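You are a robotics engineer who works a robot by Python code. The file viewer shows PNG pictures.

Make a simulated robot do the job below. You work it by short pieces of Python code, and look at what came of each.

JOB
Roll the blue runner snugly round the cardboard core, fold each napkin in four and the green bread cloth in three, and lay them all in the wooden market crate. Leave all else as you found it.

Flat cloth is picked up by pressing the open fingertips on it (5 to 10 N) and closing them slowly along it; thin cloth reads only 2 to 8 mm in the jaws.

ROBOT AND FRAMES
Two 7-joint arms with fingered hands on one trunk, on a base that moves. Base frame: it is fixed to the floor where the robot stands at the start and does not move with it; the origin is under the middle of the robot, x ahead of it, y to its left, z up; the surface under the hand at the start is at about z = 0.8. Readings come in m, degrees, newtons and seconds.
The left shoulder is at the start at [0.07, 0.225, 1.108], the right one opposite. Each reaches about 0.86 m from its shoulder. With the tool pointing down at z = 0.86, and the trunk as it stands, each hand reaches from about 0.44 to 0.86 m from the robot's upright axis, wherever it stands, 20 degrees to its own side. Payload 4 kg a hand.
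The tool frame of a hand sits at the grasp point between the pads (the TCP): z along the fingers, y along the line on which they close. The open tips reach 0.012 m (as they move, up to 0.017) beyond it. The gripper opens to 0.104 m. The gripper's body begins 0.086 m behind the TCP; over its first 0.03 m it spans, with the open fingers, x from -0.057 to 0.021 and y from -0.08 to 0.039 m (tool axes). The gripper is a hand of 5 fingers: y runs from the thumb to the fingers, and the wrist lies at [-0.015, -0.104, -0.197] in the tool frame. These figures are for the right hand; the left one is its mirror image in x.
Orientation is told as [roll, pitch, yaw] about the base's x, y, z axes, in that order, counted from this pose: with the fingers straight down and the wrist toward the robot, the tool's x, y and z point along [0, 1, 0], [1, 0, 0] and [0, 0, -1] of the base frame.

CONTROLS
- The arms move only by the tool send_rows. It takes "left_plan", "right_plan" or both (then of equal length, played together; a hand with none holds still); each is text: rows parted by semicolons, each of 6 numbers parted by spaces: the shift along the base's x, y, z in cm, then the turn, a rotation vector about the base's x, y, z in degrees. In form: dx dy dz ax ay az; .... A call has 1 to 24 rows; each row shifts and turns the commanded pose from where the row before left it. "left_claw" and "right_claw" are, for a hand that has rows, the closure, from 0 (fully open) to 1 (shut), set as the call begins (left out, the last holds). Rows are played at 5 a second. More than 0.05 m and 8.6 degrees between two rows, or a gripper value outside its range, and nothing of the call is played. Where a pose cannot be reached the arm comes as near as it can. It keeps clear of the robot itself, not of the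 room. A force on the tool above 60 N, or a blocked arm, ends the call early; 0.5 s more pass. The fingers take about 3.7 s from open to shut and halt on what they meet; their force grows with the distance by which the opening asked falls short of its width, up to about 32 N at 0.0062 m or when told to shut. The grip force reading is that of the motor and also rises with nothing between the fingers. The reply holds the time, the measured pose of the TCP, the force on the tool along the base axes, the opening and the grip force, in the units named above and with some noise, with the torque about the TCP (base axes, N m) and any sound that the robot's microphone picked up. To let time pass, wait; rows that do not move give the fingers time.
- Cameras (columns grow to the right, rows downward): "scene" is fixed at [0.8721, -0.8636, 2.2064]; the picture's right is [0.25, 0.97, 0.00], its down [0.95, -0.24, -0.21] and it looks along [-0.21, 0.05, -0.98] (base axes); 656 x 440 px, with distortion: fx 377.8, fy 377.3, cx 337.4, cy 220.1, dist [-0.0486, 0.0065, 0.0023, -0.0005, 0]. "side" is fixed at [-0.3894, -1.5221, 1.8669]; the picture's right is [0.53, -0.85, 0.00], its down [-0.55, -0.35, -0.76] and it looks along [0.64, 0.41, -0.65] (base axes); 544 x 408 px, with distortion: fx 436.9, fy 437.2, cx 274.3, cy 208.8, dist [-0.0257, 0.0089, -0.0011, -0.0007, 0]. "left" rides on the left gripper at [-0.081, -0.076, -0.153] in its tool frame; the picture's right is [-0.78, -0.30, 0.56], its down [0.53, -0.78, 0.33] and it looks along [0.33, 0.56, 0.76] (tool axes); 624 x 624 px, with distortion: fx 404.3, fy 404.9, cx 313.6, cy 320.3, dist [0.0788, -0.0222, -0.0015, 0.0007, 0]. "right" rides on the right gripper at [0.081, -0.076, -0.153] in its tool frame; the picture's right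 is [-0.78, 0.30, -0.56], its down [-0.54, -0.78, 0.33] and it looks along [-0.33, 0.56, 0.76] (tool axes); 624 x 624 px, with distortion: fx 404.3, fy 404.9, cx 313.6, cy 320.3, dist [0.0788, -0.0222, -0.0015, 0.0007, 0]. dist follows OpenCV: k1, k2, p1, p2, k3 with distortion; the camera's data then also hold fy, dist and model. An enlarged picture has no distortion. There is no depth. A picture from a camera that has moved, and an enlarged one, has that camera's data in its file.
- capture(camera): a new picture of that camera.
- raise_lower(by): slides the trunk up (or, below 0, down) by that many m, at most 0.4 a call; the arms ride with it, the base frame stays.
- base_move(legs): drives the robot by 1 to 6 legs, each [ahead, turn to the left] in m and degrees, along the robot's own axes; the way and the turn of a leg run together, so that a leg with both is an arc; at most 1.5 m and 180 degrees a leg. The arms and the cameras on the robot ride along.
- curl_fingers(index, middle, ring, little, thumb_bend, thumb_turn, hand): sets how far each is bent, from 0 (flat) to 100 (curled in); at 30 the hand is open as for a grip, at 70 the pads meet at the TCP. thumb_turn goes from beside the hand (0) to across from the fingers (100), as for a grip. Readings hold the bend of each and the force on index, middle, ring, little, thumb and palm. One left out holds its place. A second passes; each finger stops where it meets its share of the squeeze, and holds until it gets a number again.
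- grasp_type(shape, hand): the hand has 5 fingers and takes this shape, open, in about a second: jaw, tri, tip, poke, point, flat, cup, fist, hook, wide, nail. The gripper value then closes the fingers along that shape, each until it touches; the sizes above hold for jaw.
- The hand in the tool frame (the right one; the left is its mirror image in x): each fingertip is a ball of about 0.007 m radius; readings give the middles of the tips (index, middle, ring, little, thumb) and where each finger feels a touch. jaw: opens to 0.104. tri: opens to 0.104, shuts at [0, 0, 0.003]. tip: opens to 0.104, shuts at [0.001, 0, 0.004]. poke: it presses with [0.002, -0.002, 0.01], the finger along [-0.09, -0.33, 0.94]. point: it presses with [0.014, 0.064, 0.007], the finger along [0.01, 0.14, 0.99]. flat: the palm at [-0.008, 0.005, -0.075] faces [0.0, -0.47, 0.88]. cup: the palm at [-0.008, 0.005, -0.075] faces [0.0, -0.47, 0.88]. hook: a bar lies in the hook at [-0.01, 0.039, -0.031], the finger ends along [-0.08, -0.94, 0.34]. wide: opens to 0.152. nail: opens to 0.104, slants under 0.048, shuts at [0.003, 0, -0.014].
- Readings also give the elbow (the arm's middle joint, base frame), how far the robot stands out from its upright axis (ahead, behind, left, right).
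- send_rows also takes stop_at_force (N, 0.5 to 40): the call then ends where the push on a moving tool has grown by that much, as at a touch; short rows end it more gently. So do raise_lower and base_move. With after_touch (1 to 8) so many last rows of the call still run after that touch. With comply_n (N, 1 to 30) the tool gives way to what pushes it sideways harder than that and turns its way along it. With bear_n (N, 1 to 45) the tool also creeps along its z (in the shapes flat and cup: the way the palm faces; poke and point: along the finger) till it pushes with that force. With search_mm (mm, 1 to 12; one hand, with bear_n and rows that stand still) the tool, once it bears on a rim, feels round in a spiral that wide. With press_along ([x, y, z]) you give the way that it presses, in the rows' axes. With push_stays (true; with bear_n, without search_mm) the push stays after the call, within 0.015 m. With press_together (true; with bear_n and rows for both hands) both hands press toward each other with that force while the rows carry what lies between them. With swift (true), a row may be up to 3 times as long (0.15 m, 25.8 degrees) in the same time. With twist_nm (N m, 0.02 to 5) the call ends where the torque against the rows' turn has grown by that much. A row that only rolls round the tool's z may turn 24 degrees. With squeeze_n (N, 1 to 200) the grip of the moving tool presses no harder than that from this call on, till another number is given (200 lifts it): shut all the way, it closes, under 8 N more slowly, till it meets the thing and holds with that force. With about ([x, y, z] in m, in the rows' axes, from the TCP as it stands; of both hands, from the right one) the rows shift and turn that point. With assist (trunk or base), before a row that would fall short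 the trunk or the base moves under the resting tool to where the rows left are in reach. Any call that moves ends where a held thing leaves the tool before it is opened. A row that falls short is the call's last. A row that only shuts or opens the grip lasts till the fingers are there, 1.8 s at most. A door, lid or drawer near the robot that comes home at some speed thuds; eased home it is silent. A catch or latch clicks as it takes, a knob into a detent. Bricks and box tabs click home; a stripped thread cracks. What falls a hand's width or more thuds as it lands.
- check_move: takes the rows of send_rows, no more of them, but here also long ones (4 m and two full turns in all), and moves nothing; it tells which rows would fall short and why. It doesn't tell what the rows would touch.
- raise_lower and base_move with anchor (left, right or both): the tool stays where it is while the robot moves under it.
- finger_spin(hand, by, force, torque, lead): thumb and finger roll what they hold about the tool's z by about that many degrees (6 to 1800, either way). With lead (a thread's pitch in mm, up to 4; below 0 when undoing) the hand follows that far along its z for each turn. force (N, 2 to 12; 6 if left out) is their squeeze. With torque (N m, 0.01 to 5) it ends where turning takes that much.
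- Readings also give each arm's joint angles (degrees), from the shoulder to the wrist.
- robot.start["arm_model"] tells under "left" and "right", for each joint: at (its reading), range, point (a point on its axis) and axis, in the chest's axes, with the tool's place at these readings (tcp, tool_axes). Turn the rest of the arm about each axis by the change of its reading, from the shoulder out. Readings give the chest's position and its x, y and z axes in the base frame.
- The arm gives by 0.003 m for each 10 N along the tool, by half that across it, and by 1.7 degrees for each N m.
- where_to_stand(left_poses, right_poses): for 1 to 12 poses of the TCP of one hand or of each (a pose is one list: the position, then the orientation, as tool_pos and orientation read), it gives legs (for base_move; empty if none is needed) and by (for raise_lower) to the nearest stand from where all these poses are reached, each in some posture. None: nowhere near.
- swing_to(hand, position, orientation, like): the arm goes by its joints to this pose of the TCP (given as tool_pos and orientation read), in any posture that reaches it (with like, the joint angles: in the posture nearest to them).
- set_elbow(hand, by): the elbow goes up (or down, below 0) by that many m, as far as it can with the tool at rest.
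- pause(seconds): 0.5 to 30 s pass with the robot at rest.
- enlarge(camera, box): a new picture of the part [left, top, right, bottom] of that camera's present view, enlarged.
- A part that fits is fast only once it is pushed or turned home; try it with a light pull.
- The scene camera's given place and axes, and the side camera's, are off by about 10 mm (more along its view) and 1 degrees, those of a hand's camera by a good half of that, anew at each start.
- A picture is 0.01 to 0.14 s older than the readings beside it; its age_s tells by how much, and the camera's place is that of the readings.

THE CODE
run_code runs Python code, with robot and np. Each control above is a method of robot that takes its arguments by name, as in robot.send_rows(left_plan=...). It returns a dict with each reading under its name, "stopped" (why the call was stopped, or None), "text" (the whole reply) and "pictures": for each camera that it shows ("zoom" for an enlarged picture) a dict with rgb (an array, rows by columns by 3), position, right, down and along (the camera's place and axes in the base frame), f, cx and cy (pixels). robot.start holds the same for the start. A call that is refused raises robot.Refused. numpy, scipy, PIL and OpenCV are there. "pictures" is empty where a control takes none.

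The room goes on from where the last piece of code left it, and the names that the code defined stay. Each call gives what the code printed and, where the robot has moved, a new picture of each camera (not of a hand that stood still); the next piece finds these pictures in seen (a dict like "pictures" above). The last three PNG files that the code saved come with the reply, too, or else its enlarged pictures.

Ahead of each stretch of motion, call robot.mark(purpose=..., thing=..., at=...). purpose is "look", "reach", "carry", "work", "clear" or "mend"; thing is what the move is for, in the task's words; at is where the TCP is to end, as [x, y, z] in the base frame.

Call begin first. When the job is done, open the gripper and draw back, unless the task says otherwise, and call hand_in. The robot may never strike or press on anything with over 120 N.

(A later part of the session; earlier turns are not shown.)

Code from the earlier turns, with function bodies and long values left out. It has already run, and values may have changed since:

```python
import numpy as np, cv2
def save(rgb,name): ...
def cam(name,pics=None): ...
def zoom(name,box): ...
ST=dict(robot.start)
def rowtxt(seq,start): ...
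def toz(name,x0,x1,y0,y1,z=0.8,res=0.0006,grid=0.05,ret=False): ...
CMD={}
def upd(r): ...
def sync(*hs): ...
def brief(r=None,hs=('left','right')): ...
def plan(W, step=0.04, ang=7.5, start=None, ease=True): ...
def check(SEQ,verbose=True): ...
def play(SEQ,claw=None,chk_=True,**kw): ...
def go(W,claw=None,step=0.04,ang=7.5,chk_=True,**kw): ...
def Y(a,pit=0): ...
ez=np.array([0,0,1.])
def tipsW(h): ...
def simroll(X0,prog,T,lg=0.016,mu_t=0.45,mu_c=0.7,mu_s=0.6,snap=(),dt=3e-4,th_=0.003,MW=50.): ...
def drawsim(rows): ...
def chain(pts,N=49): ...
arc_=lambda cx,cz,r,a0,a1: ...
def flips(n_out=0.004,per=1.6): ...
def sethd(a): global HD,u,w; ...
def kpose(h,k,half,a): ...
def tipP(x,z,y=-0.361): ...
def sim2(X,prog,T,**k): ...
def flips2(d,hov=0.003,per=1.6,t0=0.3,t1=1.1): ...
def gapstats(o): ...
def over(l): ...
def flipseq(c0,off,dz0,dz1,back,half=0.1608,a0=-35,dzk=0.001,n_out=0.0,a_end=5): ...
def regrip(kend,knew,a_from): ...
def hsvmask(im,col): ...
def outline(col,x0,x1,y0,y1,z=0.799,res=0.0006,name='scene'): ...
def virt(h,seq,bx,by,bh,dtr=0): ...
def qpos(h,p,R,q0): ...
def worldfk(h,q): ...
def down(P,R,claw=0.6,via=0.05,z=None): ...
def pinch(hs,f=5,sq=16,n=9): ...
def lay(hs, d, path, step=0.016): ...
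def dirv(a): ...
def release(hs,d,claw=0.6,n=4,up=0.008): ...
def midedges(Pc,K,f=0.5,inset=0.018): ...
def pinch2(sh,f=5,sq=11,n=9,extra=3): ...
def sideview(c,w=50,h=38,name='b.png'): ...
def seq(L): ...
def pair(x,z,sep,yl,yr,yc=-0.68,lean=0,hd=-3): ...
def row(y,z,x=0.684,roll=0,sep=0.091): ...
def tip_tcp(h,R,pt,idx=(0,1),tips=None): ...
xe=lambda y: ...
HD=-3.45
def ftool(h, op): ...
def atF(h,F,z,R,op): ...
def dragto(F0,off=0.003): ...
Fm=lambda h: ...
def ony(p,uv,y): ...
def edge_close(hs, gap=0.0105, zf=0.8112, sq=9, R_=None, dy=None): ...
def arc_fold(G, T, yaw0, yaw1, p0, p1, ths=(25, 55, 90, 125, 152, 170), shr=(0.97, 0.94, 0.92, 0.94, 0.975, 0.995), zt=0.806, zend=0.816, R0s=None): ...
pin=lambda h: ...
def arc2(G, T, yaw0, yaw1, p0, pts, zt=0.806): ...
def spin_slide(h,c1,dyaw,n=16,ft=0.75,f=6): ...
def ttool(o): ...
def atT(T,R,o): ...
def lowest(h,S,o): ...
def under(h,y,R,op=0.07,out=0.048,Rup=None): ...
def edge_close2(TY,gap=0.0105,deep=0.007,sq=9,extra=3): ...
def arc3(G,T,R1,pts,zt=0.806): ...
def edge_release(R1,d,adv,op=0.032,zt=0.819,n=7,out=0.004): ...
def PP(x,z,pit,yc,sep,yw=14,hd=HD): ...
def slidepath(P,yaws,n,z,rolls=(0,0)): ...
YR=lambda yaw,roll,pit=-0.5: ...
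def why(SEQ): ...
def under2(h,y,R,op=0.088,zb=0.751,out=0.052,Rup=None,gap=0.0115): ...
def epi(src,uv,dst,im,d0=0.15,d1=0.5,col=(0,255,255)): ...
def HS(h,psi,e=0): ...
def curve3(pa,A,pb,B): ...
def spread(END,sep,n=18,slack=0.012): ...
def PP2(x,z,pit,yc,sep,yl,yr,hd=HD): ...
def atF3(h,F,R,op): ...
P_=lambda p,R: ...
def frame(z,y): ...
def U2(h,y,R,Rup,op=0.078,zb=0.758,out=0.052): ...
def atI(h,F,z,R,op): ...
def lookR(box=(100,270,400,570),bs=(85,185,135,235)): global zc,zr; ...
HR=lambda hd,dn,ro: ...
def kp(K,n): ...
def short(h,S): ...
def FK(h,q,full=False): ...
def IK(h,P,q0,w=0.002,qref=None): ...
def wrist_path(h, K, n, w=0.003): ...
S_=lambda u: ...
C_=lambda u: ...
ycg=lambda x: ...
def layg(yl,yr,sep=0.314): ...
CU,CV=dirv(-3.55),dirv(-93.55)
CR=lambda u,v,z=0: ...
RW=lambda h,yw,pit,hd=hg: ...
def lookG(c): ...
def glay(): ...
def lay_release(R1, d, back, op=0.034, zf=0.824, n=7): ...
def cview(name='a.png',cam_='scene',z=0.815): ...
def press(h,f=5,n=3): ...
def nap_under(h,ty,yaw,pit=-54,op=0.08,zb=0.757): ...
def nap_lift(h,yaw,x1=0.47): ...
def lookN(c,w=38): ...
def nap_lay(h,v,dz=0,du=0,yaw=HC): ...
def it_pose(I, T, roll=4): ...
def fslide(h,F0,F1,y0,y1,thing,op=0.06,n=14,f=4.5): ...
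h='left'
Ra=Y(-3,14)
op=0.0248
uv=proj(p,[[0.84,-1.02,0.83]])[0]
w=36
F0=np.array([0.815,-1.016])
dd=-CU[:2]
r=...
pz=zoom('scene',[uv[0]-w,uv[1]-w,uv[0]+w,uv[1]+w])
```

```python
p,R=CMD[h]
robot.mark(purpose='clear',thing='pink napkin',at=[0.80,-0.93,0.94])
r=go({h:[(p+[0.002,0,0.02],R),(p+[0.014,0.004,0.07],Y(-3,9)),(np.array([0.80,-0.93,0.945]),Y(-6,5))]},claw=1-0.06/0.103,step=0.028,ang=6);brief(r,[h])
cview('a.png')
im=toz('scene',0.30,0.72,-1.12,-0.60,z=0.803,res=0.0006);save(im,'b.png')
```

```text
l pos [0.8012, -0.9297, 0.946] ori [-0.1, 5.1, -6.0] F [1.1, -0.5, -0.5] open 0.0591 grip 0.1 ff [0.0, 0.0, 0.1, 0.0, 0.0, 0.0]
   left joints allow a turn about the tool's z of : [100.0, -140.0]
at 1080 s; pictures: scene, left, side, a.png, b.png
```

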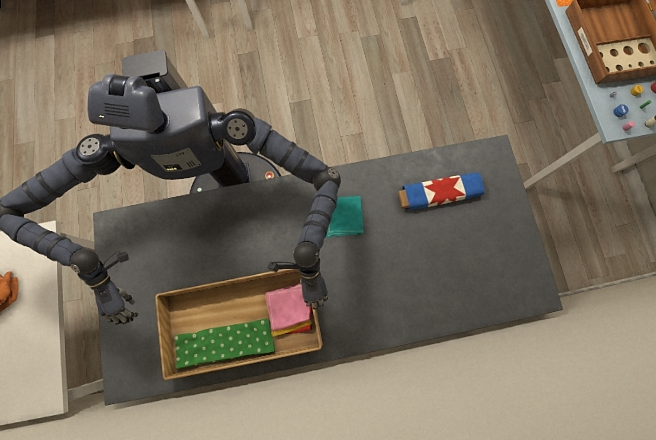

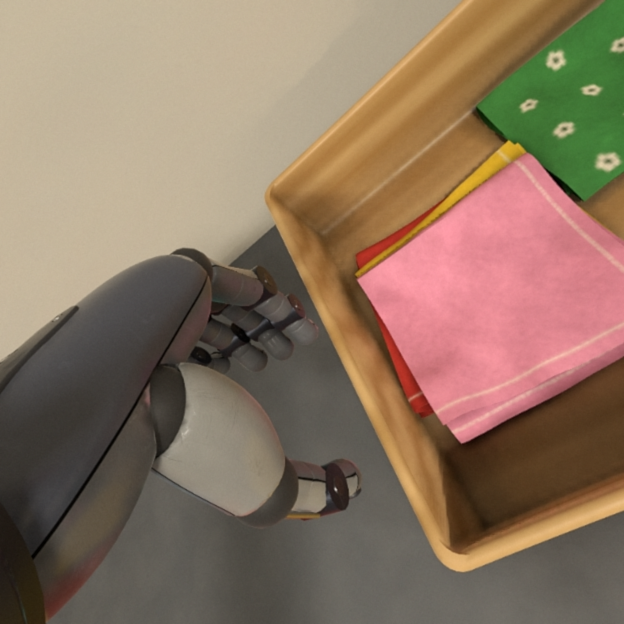

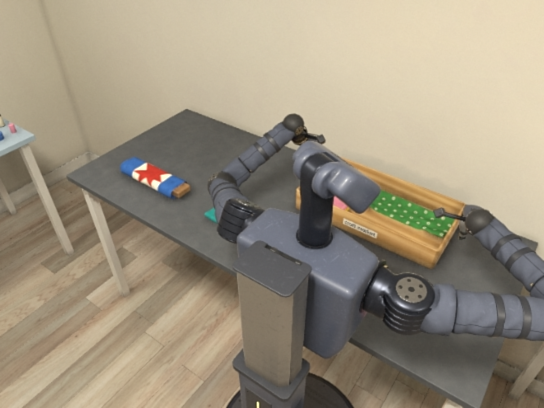

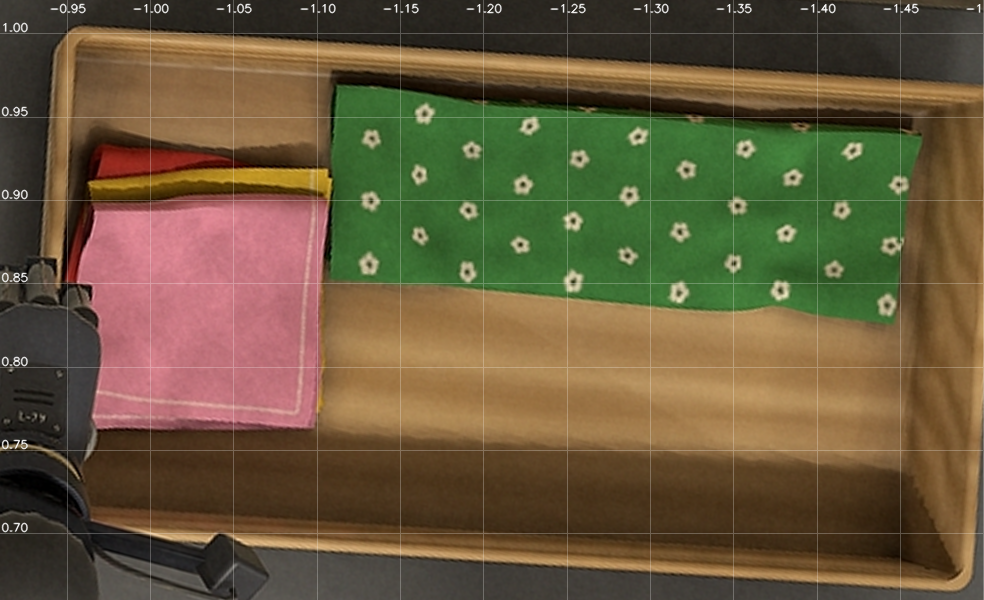

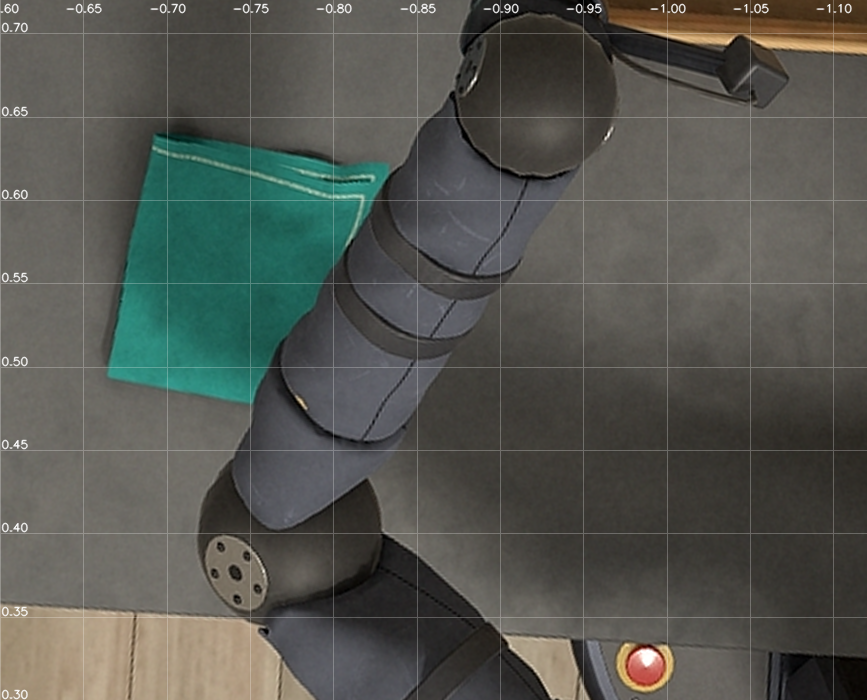

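```python
op=0.06
bx,by,bh=ST['robot x, y, heading'];print(bx,by,bh)
d=-0.315;bx2=bx+d*np.cos(np.radians(bh));by2=by+d*np.sin(np.radians(bh));print(bx2,by2)
F0=np.array([0.48,-0.738])+0.045*dirv(-10)[:2]
for ty in [-0.76,-0.80,-0.85,-0.9]:
    F1=np.array([xe(ty)-0.024,ty])+0.045*dirv(HD)[:2]
    s=[atF(h,F0,0.842,YR(-10,0,7),op),atF(h,F0,0.81,YR(-10,0,7),op),atF(h,F1,0.81,YR(HD,0,7),op)]
    old=CMD[h];CMD[h]=s[-1];U=nap_under(h,ty,HD);CMD[h]=old
    print(ty,F0.round(3),F1.round(3),virt(h,s+U,bx2,by2,bh))
```

```text
0.1829 -1.2329 -3.0
-0.13166830344769076 -1.2164141737834728
-0.76 [ 0.524 -0.746] [ 0.367 -0.763] ok
-0.8 [ 0.524 -0.746] [ 0.365 -0.803] ok
-0.85 [ 0.524 -0.746] [ 0.362 -0.853] ok
-0.9 [ 0.524 -0.746] [ 0.359 -0.903] ok
at 1080 s; pictures: scene, side
```

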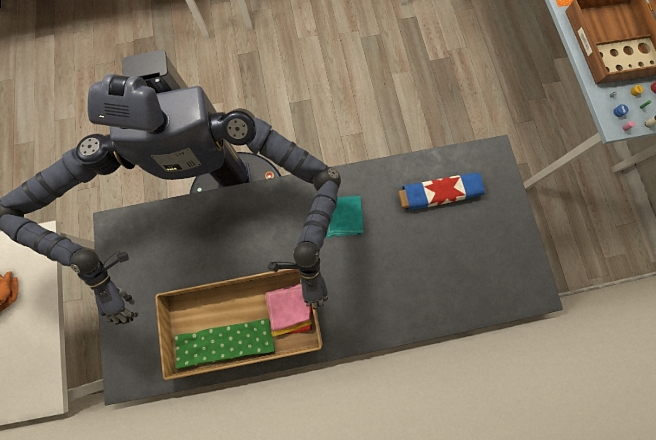

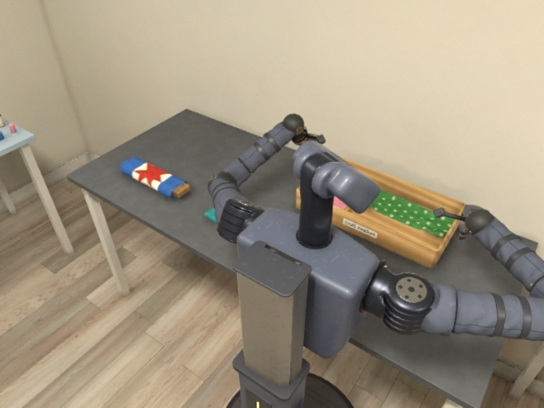

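```python
robot.mark(purpose='reach',thing='teal napkin',at=[0.524,-0.746,0.815])
r=upd(robot.base_move(legs=[[-0.315,0]]));sync();brief(r);print(ST['robot x, y, heading'])
im=toz('scene',0.30,0.72,-1.00,-0.60,z=0.803,res=0.0006);save(im,'b.png')
```

```text
l pos [0.489, -0.9127, 0.9445] ori [-0.1, 5.2, -5.9] F [0.1, -0.3, 0.6] open 0.0591 grip 0.1 ff [0.0, 0.1, 0.1, 0.0, 0.1, 0.0]
r pos [0.4061, -1.4857, 0.9694] ori [0.0, -15.0, 8.3] F [0.3, 0.1, -0.4] open 0.0287 grip 0.1 ff [0.0, 0.1, 0.0, 0.1, 0.0, 0.1]
[-0.1335, -1.2143, -3.1]
at 1082 s; pictures: scene, right, left, side, b.png
```

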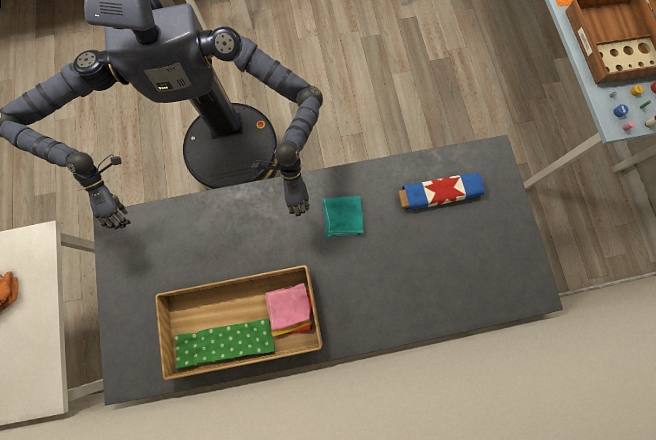

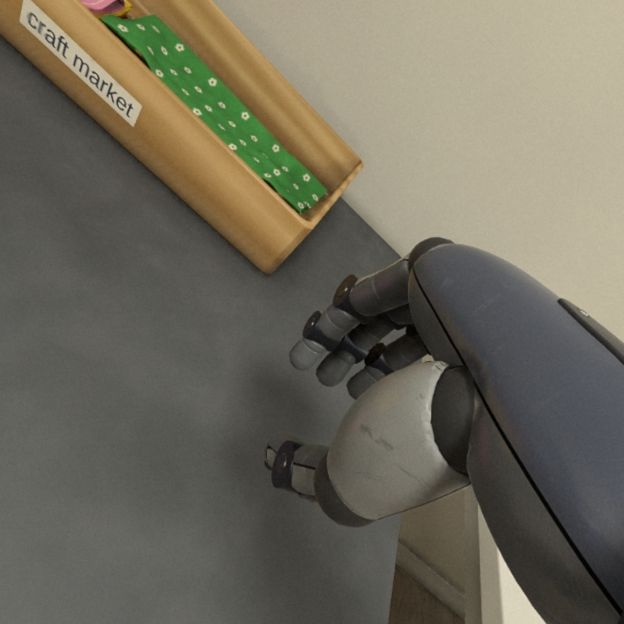

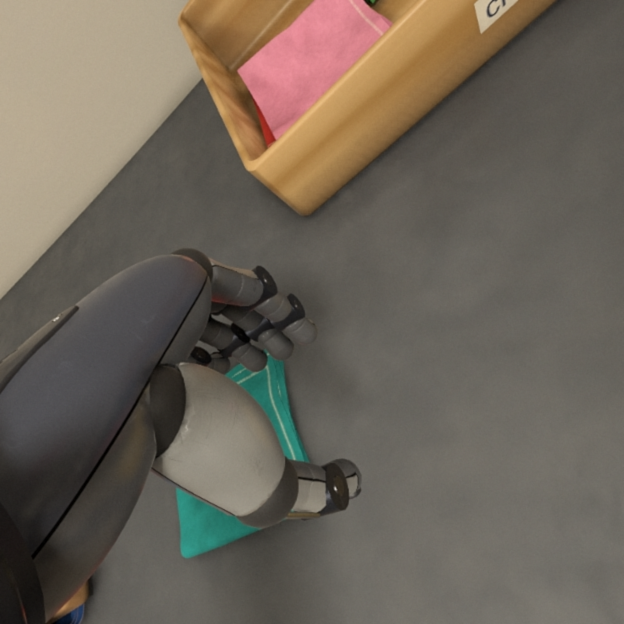

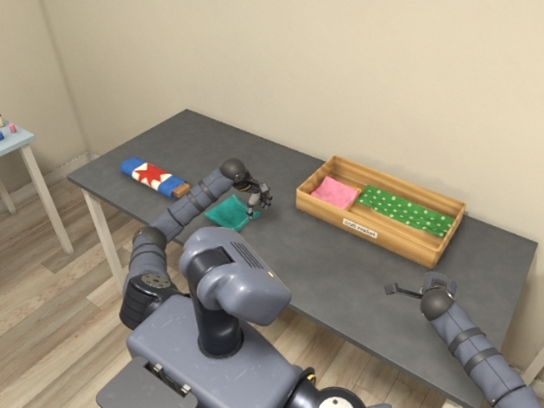

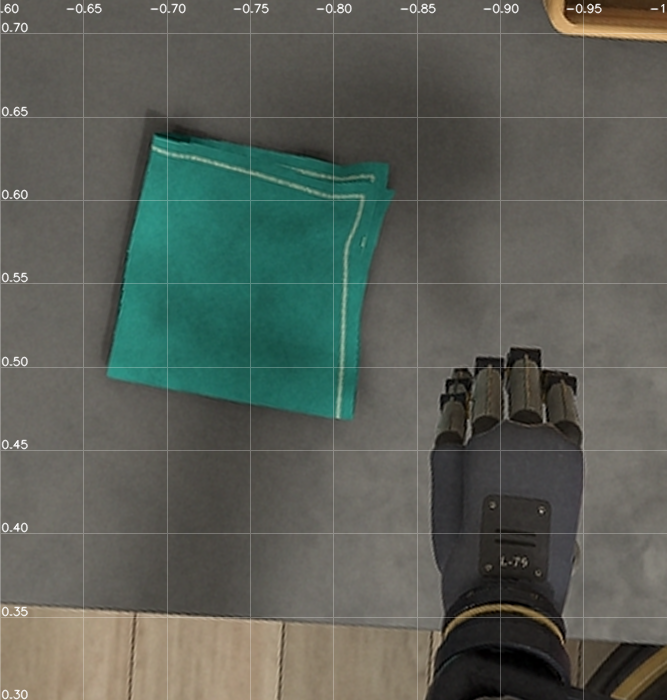

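```python
ty=-0.75
F1=np.array([xe(ty)-0.024,ty])+0.045*dirv(HD)[:2]
r=fslide(h,F0,F1,-10,HD,'teal napkin',n=12)
im=toz('scene',0.28,0.60,-0.90,-0.60,z=0.803,res=0.0005);save(im,'b.png')
```

```text
l pos [0.3309, -0.753, 0.819] ori [0.0, 7.4, -3.3] F [1.5, 0.4, 0.7] open 0.0601 grip 0.2 ff [0.0, 0.0, 0.0, 0.0, 0.0, 0.1]
   left joints allow a turn about the tool's z of : [0.0, -160.0]
[[ 0.368 -0.761  0.81 ]
 [ 0.368 -0.744  0.81 ]
 [ 0.369 -0.728  0.814]
 [ 0.375 -0.713  0.825]
 [ 0.293 -0.75   0.821]]
at 1088 s; pictures: scene, left, side, b.png
```

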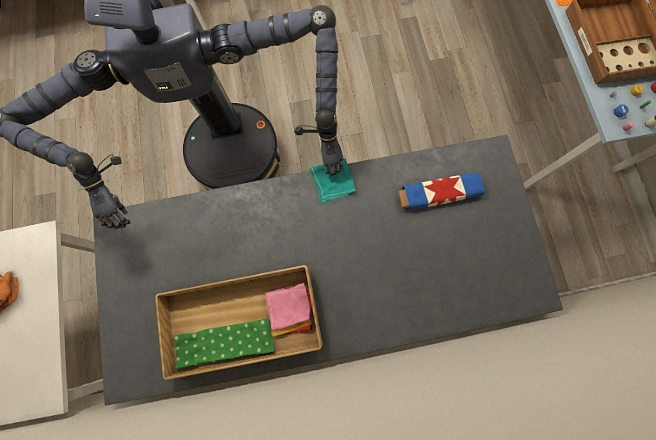

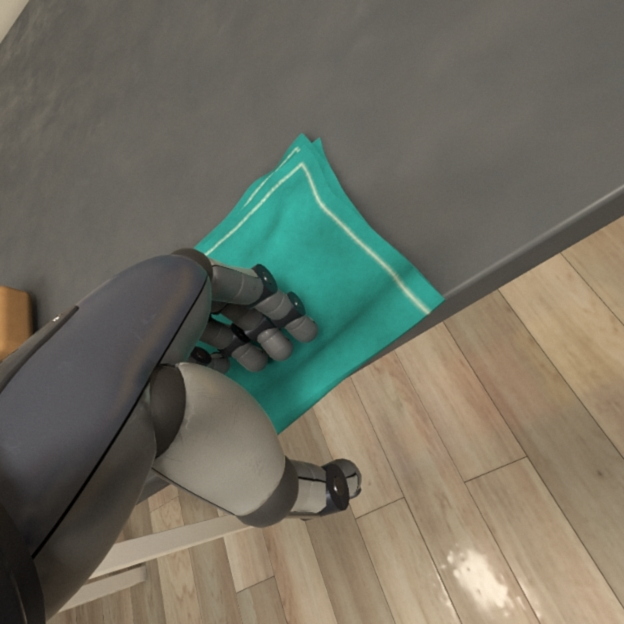

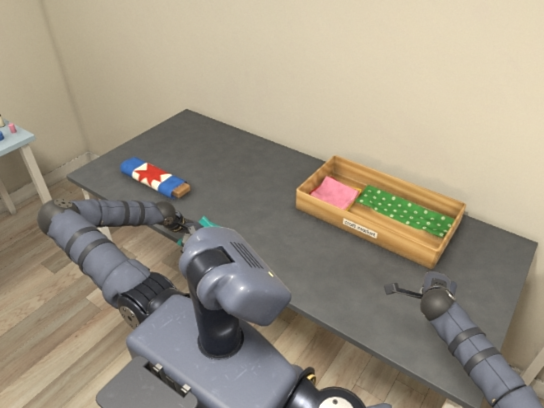

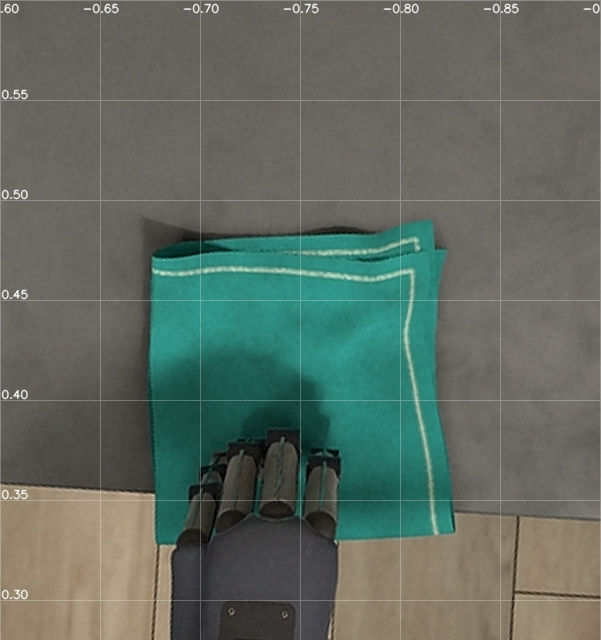

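```python
z=(CMD[h][0]+CMD[h][1]@ftool(h,op))[2]
Fc=(CMD[h][0]+CMD[h][1]@ftool(h,op))[:2]
r=press(h,4.5,2)
z=(CMD[h][0]+CMD[h][1]@ftool(h,op))[2]
S=[atF(h,Fc+np.array([-0.007,0.0005])*a,z,YR(HD-3*a,0,7),op) for a in (0.3,0.7,1.0)]
r=play({h:S},bear_n=4.5);sync(h);brief(r,[h]);print(tipsW(h).round(3))
im=toz('scene',0.28,0.60,-0.90,-0.60,z=0.803,res=0.0005);save(im,'b.png')
U=nap_under(h,-0.751,-1);print(check(plan({h:U},step=0.02,ang=7)))
print(ST['left_joints'] if 'left_joints' in ST else [k for k in ST])
```

```text
l pos [0.3239, -0.7508, 0.8178] ori [-0.1, 6.7, -6.2] F [1.1, 0.0, 3.0] open 0.0604 grip 0.1 ff [0.0, 0.0, 0.1, 0.0, 0.0, 0.1]
   left joints allow a turn about the tool's z of : [0.0, 0.0]
[[ 0.361 -0.761  0.81 ]
 [ 0.362 -0.744  0.81 ]
 [ 0.363 -0.728  0.813]
 [ 0.37  -0.713  0.825]
 [ 0.286 -0.746  0.819]]
True
['stopped', 'text', 'time', 'left_tool_pos', 'left_orientation', 'left_ft_force', 'left_moment', 'left_opening', 'left_grip_force', 'left_shape', 'left_bend', 'left_finger forces', 'left_fingertips', 'left_joint angles', 'left_elbow', 'right_tool_pos', 'right_orientation', 'right_ft_force', 'right_moment', 'right_opening', 'right_grip_force', 'right_shape', 'right_bend', 'right_finger forces', 'right_fingertips', 'right_joint angles', 'right_elbow', 'trunk travel left (down, up)', 'robot x, y, heading', 'stands out', 'chest position', 'chest axes', 'pictures', 'arm_model', "left joints allow a turn about the tool's z of", 'left_mean force', 'left_touch', 'right_mean force', "right joints allow a turn about the tool's z of", 'stopped in row 10 (left hand)', 'right_touch', 'right_still pressing with', 'stopped in row 3 (right hand)', 'taken', 'stopped in row 2 (left hand)']
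at 1090 s; pictures: scene, left, side, b.png
```

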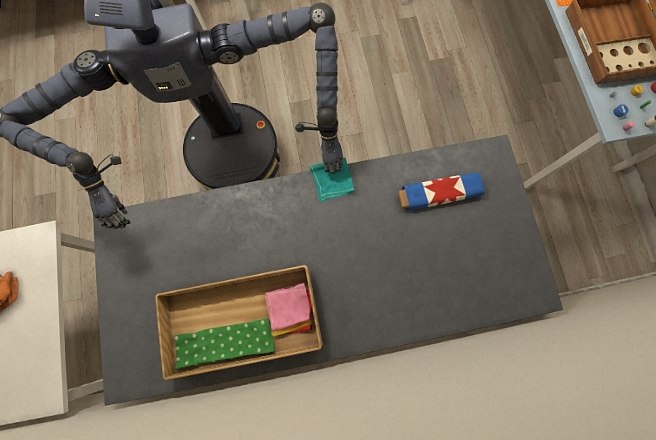

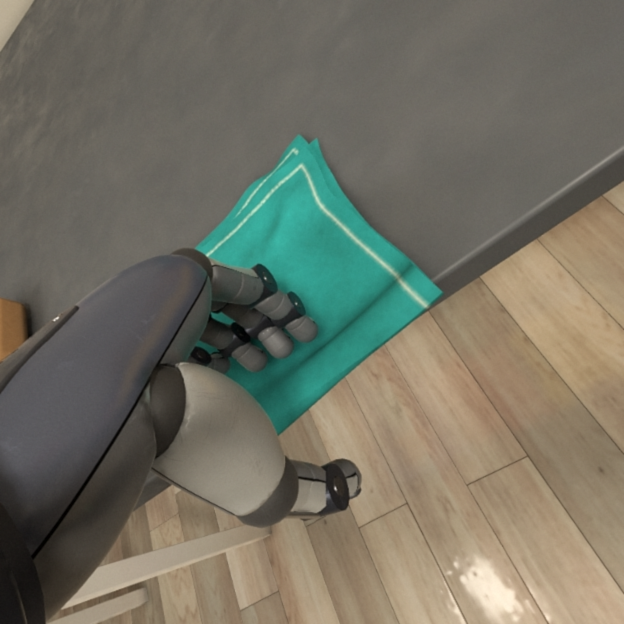

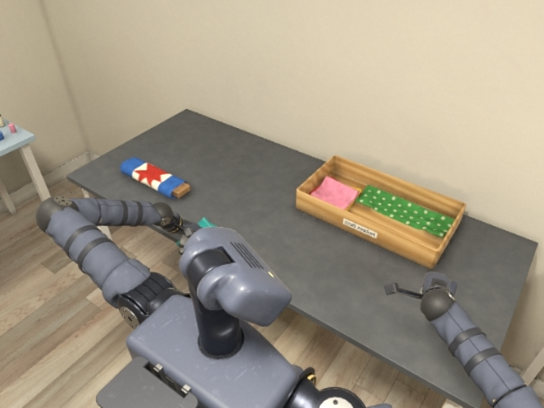

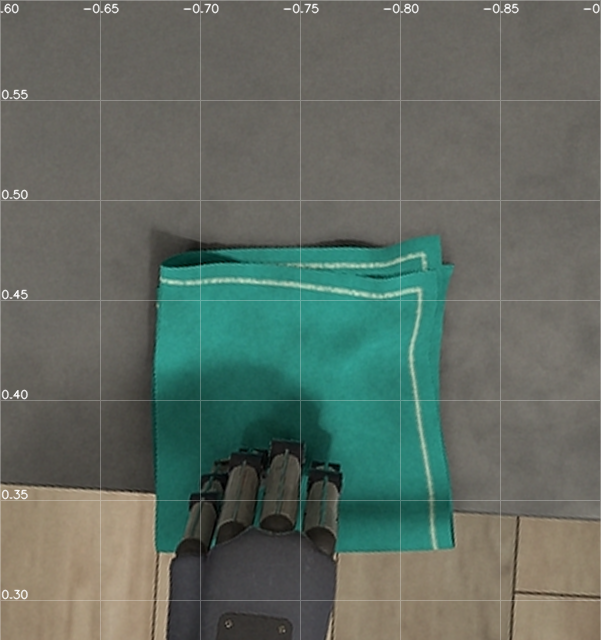

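```python
print(ST['left_joint angles'])
ty=-0.751
U=nap_under(h,ty,-2)
robot.mark(purpose='reach',thing='teal napkin',at=U[-1][0].tolist())
r=go({h:U},claw=1-0.08/0.103,step=0.02,ang=7);brief(r,[h]);print(tipsW(h).round(3),ST['left_joint angles'])
im=toz('scene',0.28,0.60,-0.90,-0.60,z=0.803,res=0.0005);save(im,'b.png')
```

```text
[-3.3, 103.8, -27.0, 106.9, 86.3, -27.6, 16.3]
l pos [0.3605, -0.7514, 0.7958] ori [0.2, -53.5, -2.5] F [0.7, -1.0, 2.0] open 0.0799 grip 0.0 ff [0.1, 0.0, 0.1, 0.0, 0.0, 0.0]
   left joints allow a turn about the tool's z of : [70.0, -30.0]
[[ 0.392 -0.758  0.831]
 [ 0.393 -0.742  0.83 ]
 [ 0.391 -0.726  0.834]
 [ 0.379 -0.709  0.844]
 [ 0.334 -0.75   0.755]] [78.1, 85.8, -139.6, 100.0, -79.5, -63.5, 165.2]
at 1094 s; pictures: scene, left, side, b.png
```

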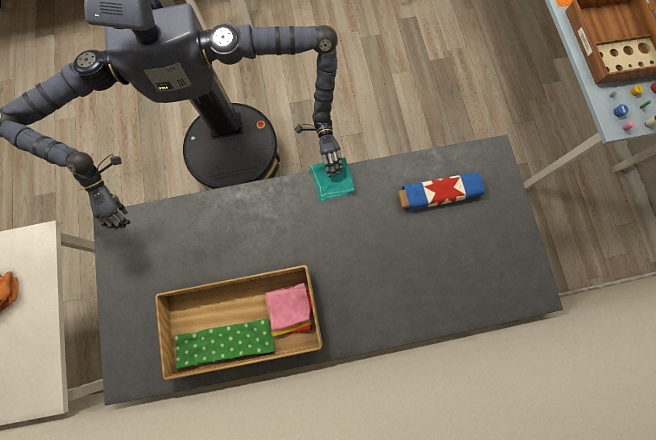

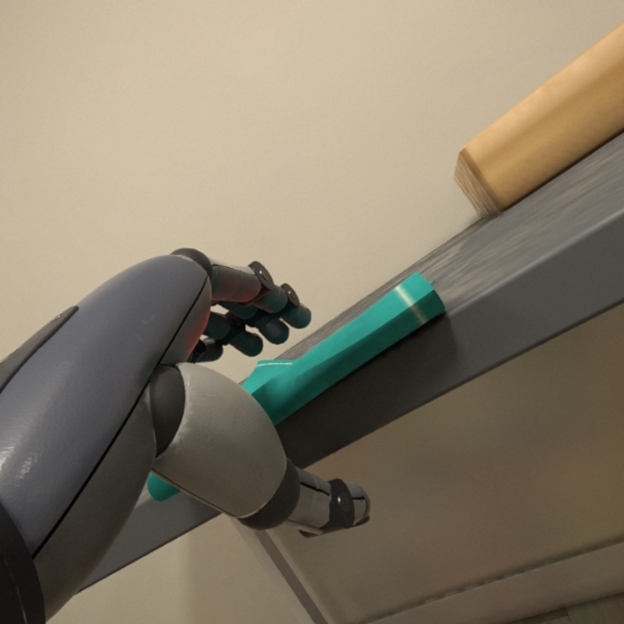

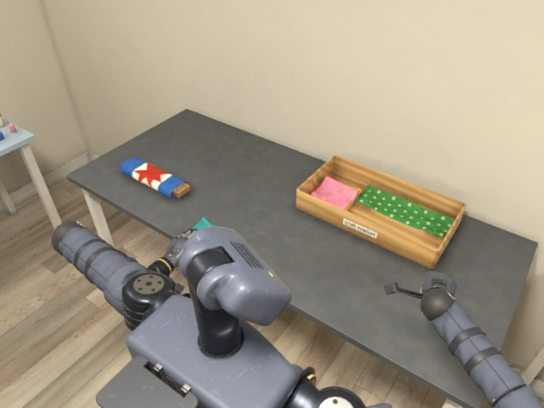

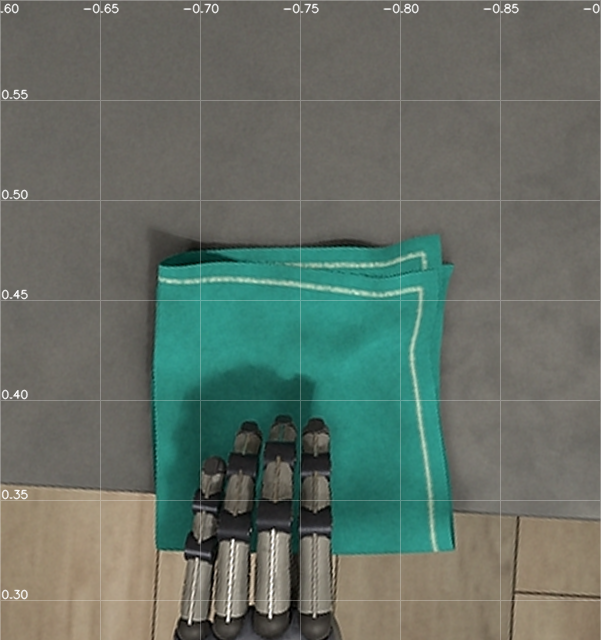

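```python
robot.mark(purpose='reach',thing='teal napkin',at=[0.337,ty,0.808])
r=edge_close2({h:ty},gap=0.010,deep=0.001,sq=10);brief(r,[h]);print(ST['left_joint angles'])
im=toz('scene',0.28,0.60,-0.90,-0.60,z=0.803,res=0.0005);save(im,'b.png')
L=nap_lift(h,-3);print([x[0].round(3) for x in L]);print(check(plan({h:L},step=0.02,ang=6)))
print([ (j['range']) for j in robot.start['arm_model']['left']['joints']] if 'joints' in robot.start['arm_model']['left'] else robot.start['arm_model']['left'])
```

```text
left open 0.0 grip 10.4 F [0.4, -1.2, 5.6] tips [[-0.0068, 0.003, 0.0044], [0.0115, 0.0023, 0.0042], [0.0004, -0.0101, 0.0039]] [0.0, 0.1, 0.0, 0.0, 0.0, 0.0]
l pos [0.3387, -0.7499, 0.8142] ori [0.3, -53.7, -2.5] F [0.4, -1.2, 5.6] open 0.0 grip 10.4 ff [0.0, 0.1, 0.0, 0.0, 0.0, 0.0]
   left_mean force : [0.41, -1.58, 4.76]
   right_mean force : [0.57, -0.95, -0.13]
   left joints allow a turn about the tool's z of : [80.0, -40.0]
[78.1, 92.2, -137.4, 104.5, -83.3, -60.6, 164.4]
[array([ 0.338, -0.75 ,  0.826]), array([ 0.351, -0.75 ,  0.864]), array([ 0.401, -0.753,  0.935]), array([ 0.471, -0.758,  1.049])]
True
{'at': [81.7, 26.87, -62.25, 96.93, 51.08, -96.86, 57.37], 'range': [[-66.0, 170.0], [-23.0, 147.0], [-147.0, 147.0], [2.0, 144.0], [-164.0, 164.0], [-115.0, 115.0], [-172.0, 172.0]], 'point': [[0.0698, 0.1551, 0.0001], [0.0698, 0.2251, 0.0001], [0.1572, 0.2698, -0.0127], [0.3704, 0.3585, -0.0343], [0.424, 0.2824, 0.0054], [0.4984, 0.1057, 0.093], [0.5315, 0.1057, 0.0491]], 'axis': [[0.0, -1.0, 0.0001], [0.1441, 0.0001, 0.9896], [-0.8827, -0.452, 0.1286], [0.0808, -0.4155, -0.906], [-0.353, 0.8381, -0.4158], [-0.6745, -0.536, -0.5077], [-0.6016, 0.0004, 0.7988]], 'slides': [False, False, False, False, False, False, False], 'tcp': [0.6028, 0.0908, -0.1043], 'tool_axes':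 [[0.0033, 1.0, 0.002], [1.0, -0.0033, -0.0003], [-0.0003, 0.002, -1.0]]}
at 1098 s; pictures: scene, left, side, b.png
```

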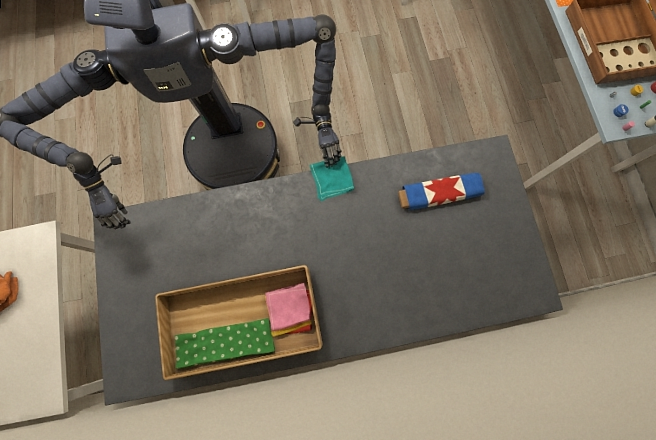

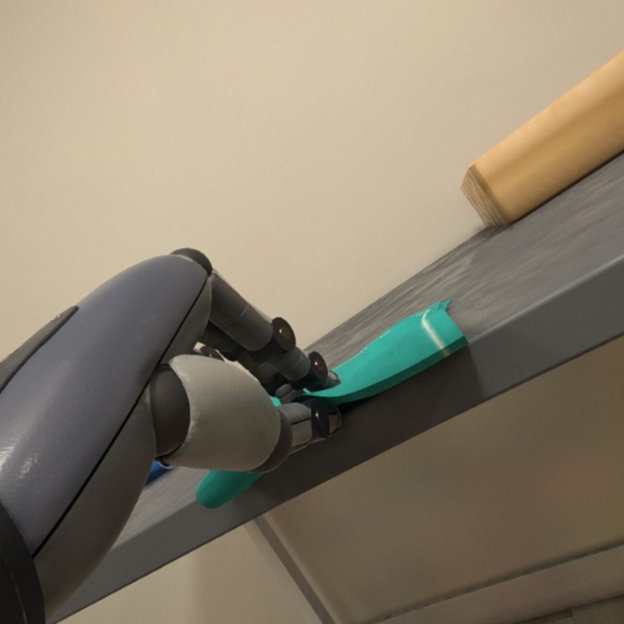

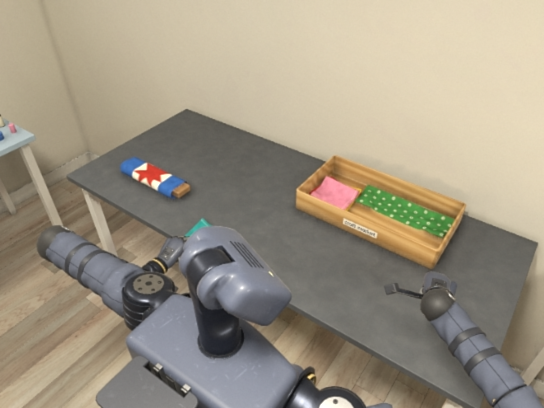

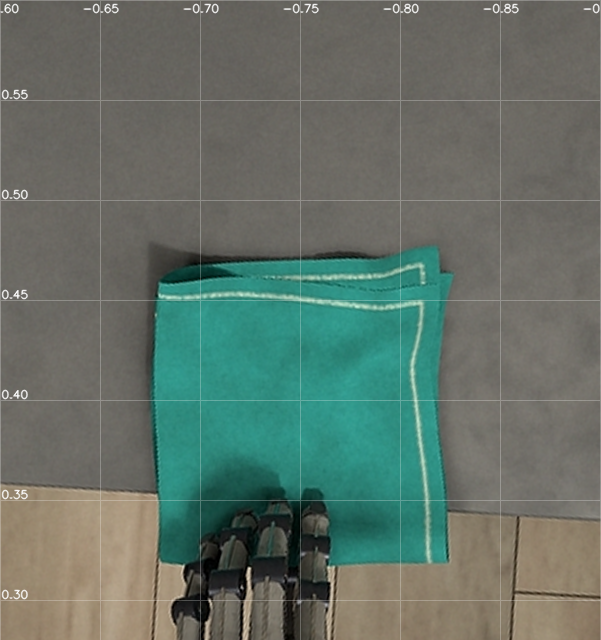

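```python
L=nap_lift(h,-3)
L[-1]=P_([0.455,-0.785,1.025],Y(-3,-12))
L+=[P_([0.475,-0.89,1.055],Y(-4,-8)),P_([0.475,-1.01,1.058],Y(-4,-8))]
robot.mark(purpose='carry',thing='teal napkin',at=L[-1][0].tolist())
S=plan({h:L},step=0.022,ang=5);print(len(S[h]),check(S))
r=play(S);brief(r,[h]);print(ST['left_joint angles'])
lookN(pin(h)-ez*0.06,45)
```

```text
CHECK 24 rows: ['left hand would fall short: row 17, 18, 19, 20, 21, 22, 23, 24 (row 17: joint 2, 7 at its end (1 is at the shoulder); short by 0.022 m and 1.0 degrees; another posture of the arm reaches the last pose; with assist the robot looks for a place from which the rows are in reach)']
24 False
CHECK 24 rows: ['left hand would fall short: row 17, 18, 19, 20, 21, 22, 23, 24 (row 17: joint 2, 7 at its end (1 is at the shoulder); short by 0.022 m and 1.0 degrees; another posture of the arm reaches the last pose; with assist the robot looks for a place from which the rows are in reach)']
Traceback (most recent call last):
  File "code359", line 6, in <module>
    r=play(S);brief(r,[h]);print(ST['left_joint angles'])
  File "code12", line 28, in play
    if chk_ and not check(SEQ): raise RuntimeError('out of reach')
                                ^^^^^^^^^^^^^^^^^^^^^^^^^^^^^^^^^^
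RuntimeError: out of reach
at 1098 s; pictures: scene, side
```

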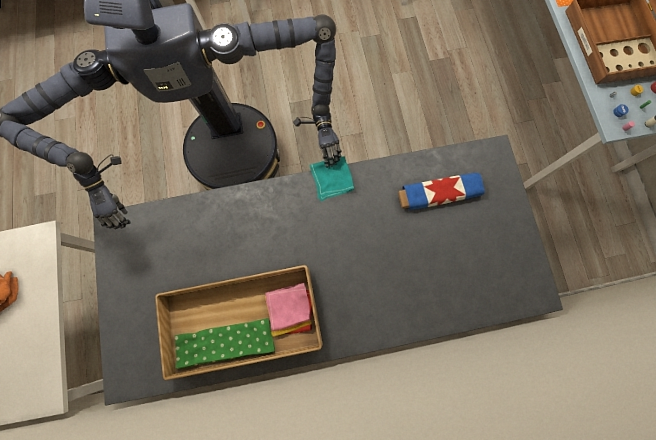

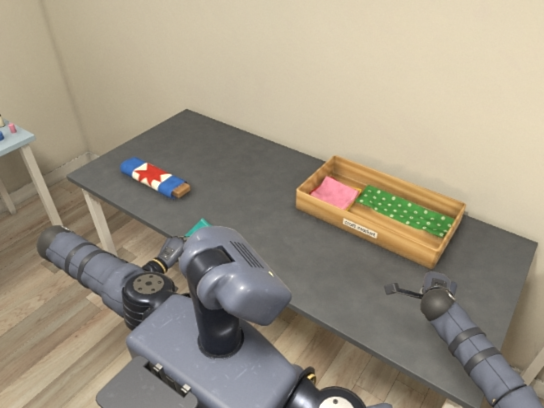

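```python
g=pin(h);print(g)
NL=[(0.06,1.005,-4),(0.036,0.972,0),(0.032,0.954,2),(0.054,0.925,6),(0.094,0.889,10),(0.134,0.862,13),(0.168,0.849,14)]
sh=0.305*dirv(-3.1)
lay=[(p-sh,R) for p,R in nap_lay(h,0.09,yaw=-4)]
def lift2(yw,p1,p2,z1=0.05,z2=0.12,dy=0):
    return [P_(g+[-0.001,0,0.012],CMD[h][1]),P_(g+[0.012,dy*0.3,z1],Y(-2.5+yw*0.6,p1)),P_(g+[0.055,dy,z2],Y(-3+yw,p2)),P_([0.455,-0.785+dy,1.025],Y(-3+yw*0.7,-10)),P_([0.475,-0.89,1.055],Y(-4,-8)),P_([0.475,-1.01,1.058],Y(-4,-8))]
for yw in (0,-10,10,-20,20):
  for p1,p2 in ((-49,-28),(-35,-15),(-25,-10)):
    L=lift2(yw,p1,p2)
    S=plan({h:L+lay[2::2]},step=0.04,ang=7)
    n=len(S[h]);ii=np.unique(np.round(np.linspace(0,n-1,min(n,24))).astype(int))
    t=robot.check_move(left_plan=rowtxt([S[h][i] for i in ii],CMD[h]))['text'].split('\n')[0]
    print(yw,p1,p2,t[:150])
```

```text
[ 0.3407 -0.75    0.8102]
0 -49 -28 left hand would fall short: row 11, 12, 13, 14, 20 (row 11: joint 2, 7 at its end (1 is at the shoulder); short by 0.041 m and 1.0 degrees; another po
0 -35 -15 left hand would fall short: row 12, 13, 14, 15, 16, 22, 24 (row 12: joint 2, 7 at its end (1 is at the shoulder); short by 0.011 m and 0.0 degrees; an
0 -25 -10 left hand would fall short: row 13, 14, 15, 16, 17, 18, 19, 20, 21, 22, 23, 24 (row 13: joint 2, 7 at its end (1 is at the shoulder); short by 0.049 m
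-10 -49 -28 left hand would fall short: row 3, 11, 12, 13, 14, 18, 22 (row 3: joint 7 at its end (1 is at the shoulder); short by 0.019 m and 5.0 degrees; another
-10 -35 -15 left hand would fall short: row 13, 14, 15, 16, 22, 24 (row 13: joint 2, 7 at its end (1 is at the shoulder); short by 0.034 m and 1.0 degrees; anothe
-10 -25 -10 left hand would fall short: row 13, 14, 15, 16, 17, 18, 19, 20, 21, 22, 23, 24 (row 13: joint 2, 7 at its end (1 is at the shoulder); short by 0.031 m
10 -49 -28 every row is in reach
10 -35 -15 every row is in reach
10 -25 -10 every row is in reach
-20 -49 -28 left hand would fall short: row 2, 3, 4, 6, 21, 22, 23 (row 2: joint 7 at its end (1 is at the shoulder); short by 0.003 m and 1.0 degrees; another po
-20 -35 -15 left hand would fall short: row 3, 4, 5, 6, 7, 22, 23, 24 (row 3: joint 7 at its end (1 is at the shoulder); short by 0.004 m and 4.0 degrees; another
-20 -25 -10 left hand would fall short: row 5, 6, 7, 12, 13, 14, 15, 16, 17, 18, 19, 20, 21, 22, 23, 24 (row 5: joint 7 at its end (1 is at the shoulder); short b
20 -49 -28 every row is in reach
20 -35 -15 every row is in reach
20 -25 -10 every row is in reach
at 1098 s; pictures: scene, side
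```

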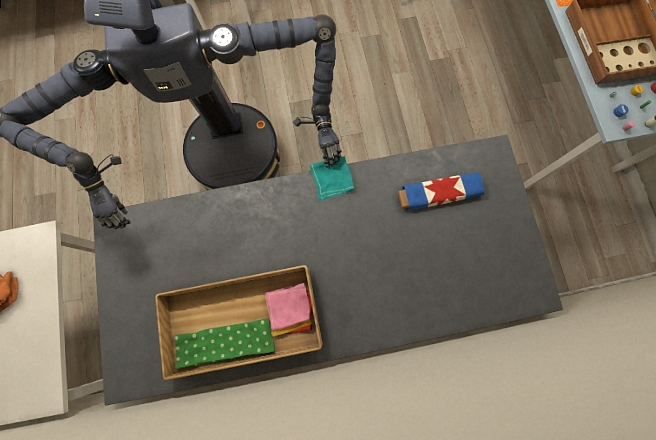

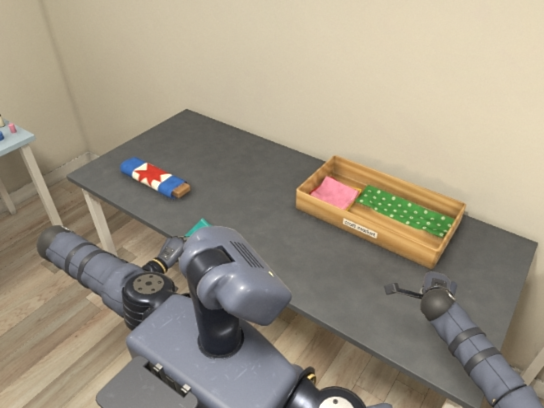

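```python
L=lift2(14,-47,-26)
robot.mark(purpose='carry',thing='teal napkin',at=L[-1][0].tolist())
S=plan({h:L},step=0.024,ang=5);print(len(S[h]),check(S))
r=play(S);brief(r,[h]);print(ST['left_joint angles'])
lookN(pin(h)-ez*0.06,45)
```

```text
23 True
l pos [0.4763, -1.0096, 1.0598] ori [0.1, -7.5, -4.1] F [-0.1, -1.5, 1.0] open 0.0 grip 9.7 ff [0.0, 0.1, 0.1, 0.1, 0.0, 0.0]
   left joints allow a turn about the tool's z of : [150.0, -150.0]
[84.0, 52.1, -61.0, 106.4, 59.1, -84.8, 46.9]
at 1103 s; pictures: scene, left, side, a.png
```

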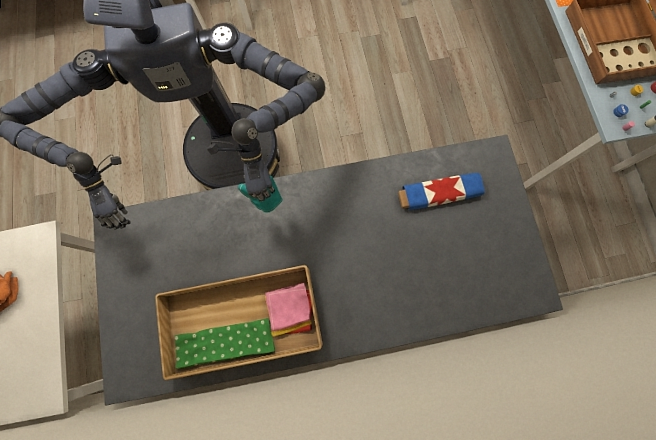

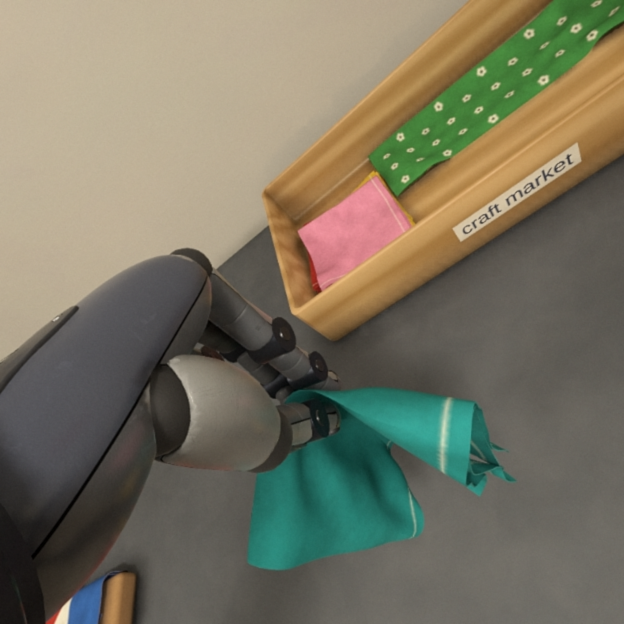

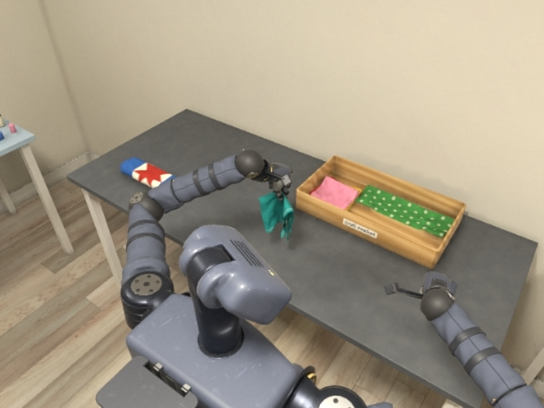

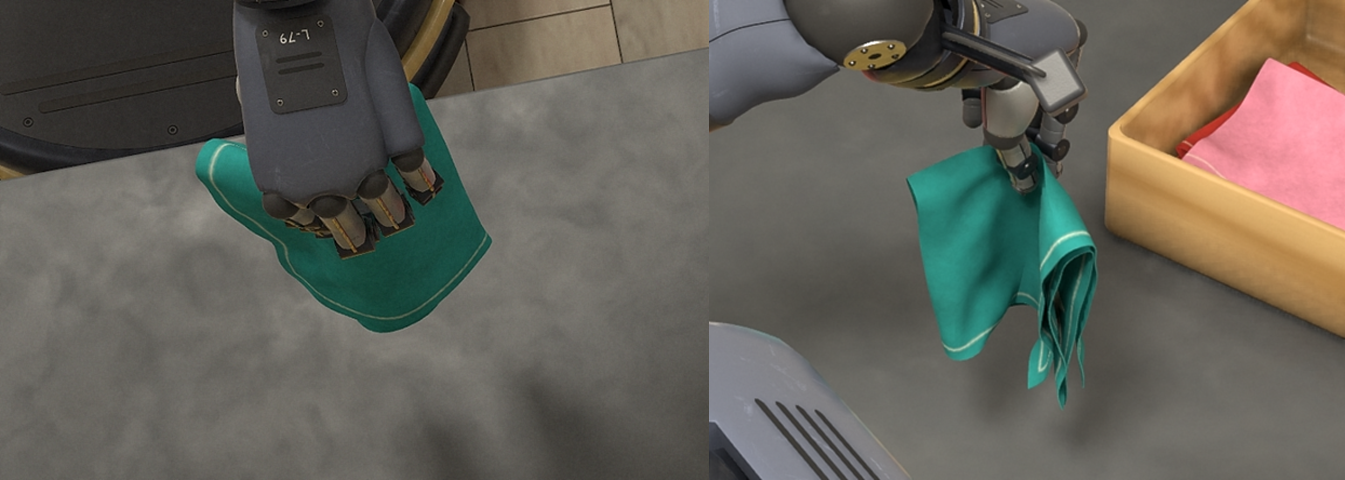

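```python
robot.mark(purpose='carry',thing='teal napkin',at=(pin(h)+0.308*dirv(-3.1)).tolist())
r=upd(robot.base_move(legs=[[0.308,0]]));sync();brief(r);print(ST['robot x, y, heading'])
cview('a.png')
```

```text
l pos [0.7815, -1.0273, 1.0617] ori [0.1, -7.6, -4.3] F [-0.5, -0.7, -0.1] open 0.0 grip 10.3 ff [0.0, 0.1, 0.1, 0.0, 0.1, 0.0]
r pos [0.7093, -1.5038, 0.9715] ori [0.0, -15.2, 8.1] F [0.8, -0.1, 0.1] open 0.0287 grip 0.0 ff [0.0, 0.0, 0.0, 0.1, 0.0, 0.1]
[0.1733, -1.2357, -3.1]
at 1105 s; pictures: scene, right, left, side, a.png
```

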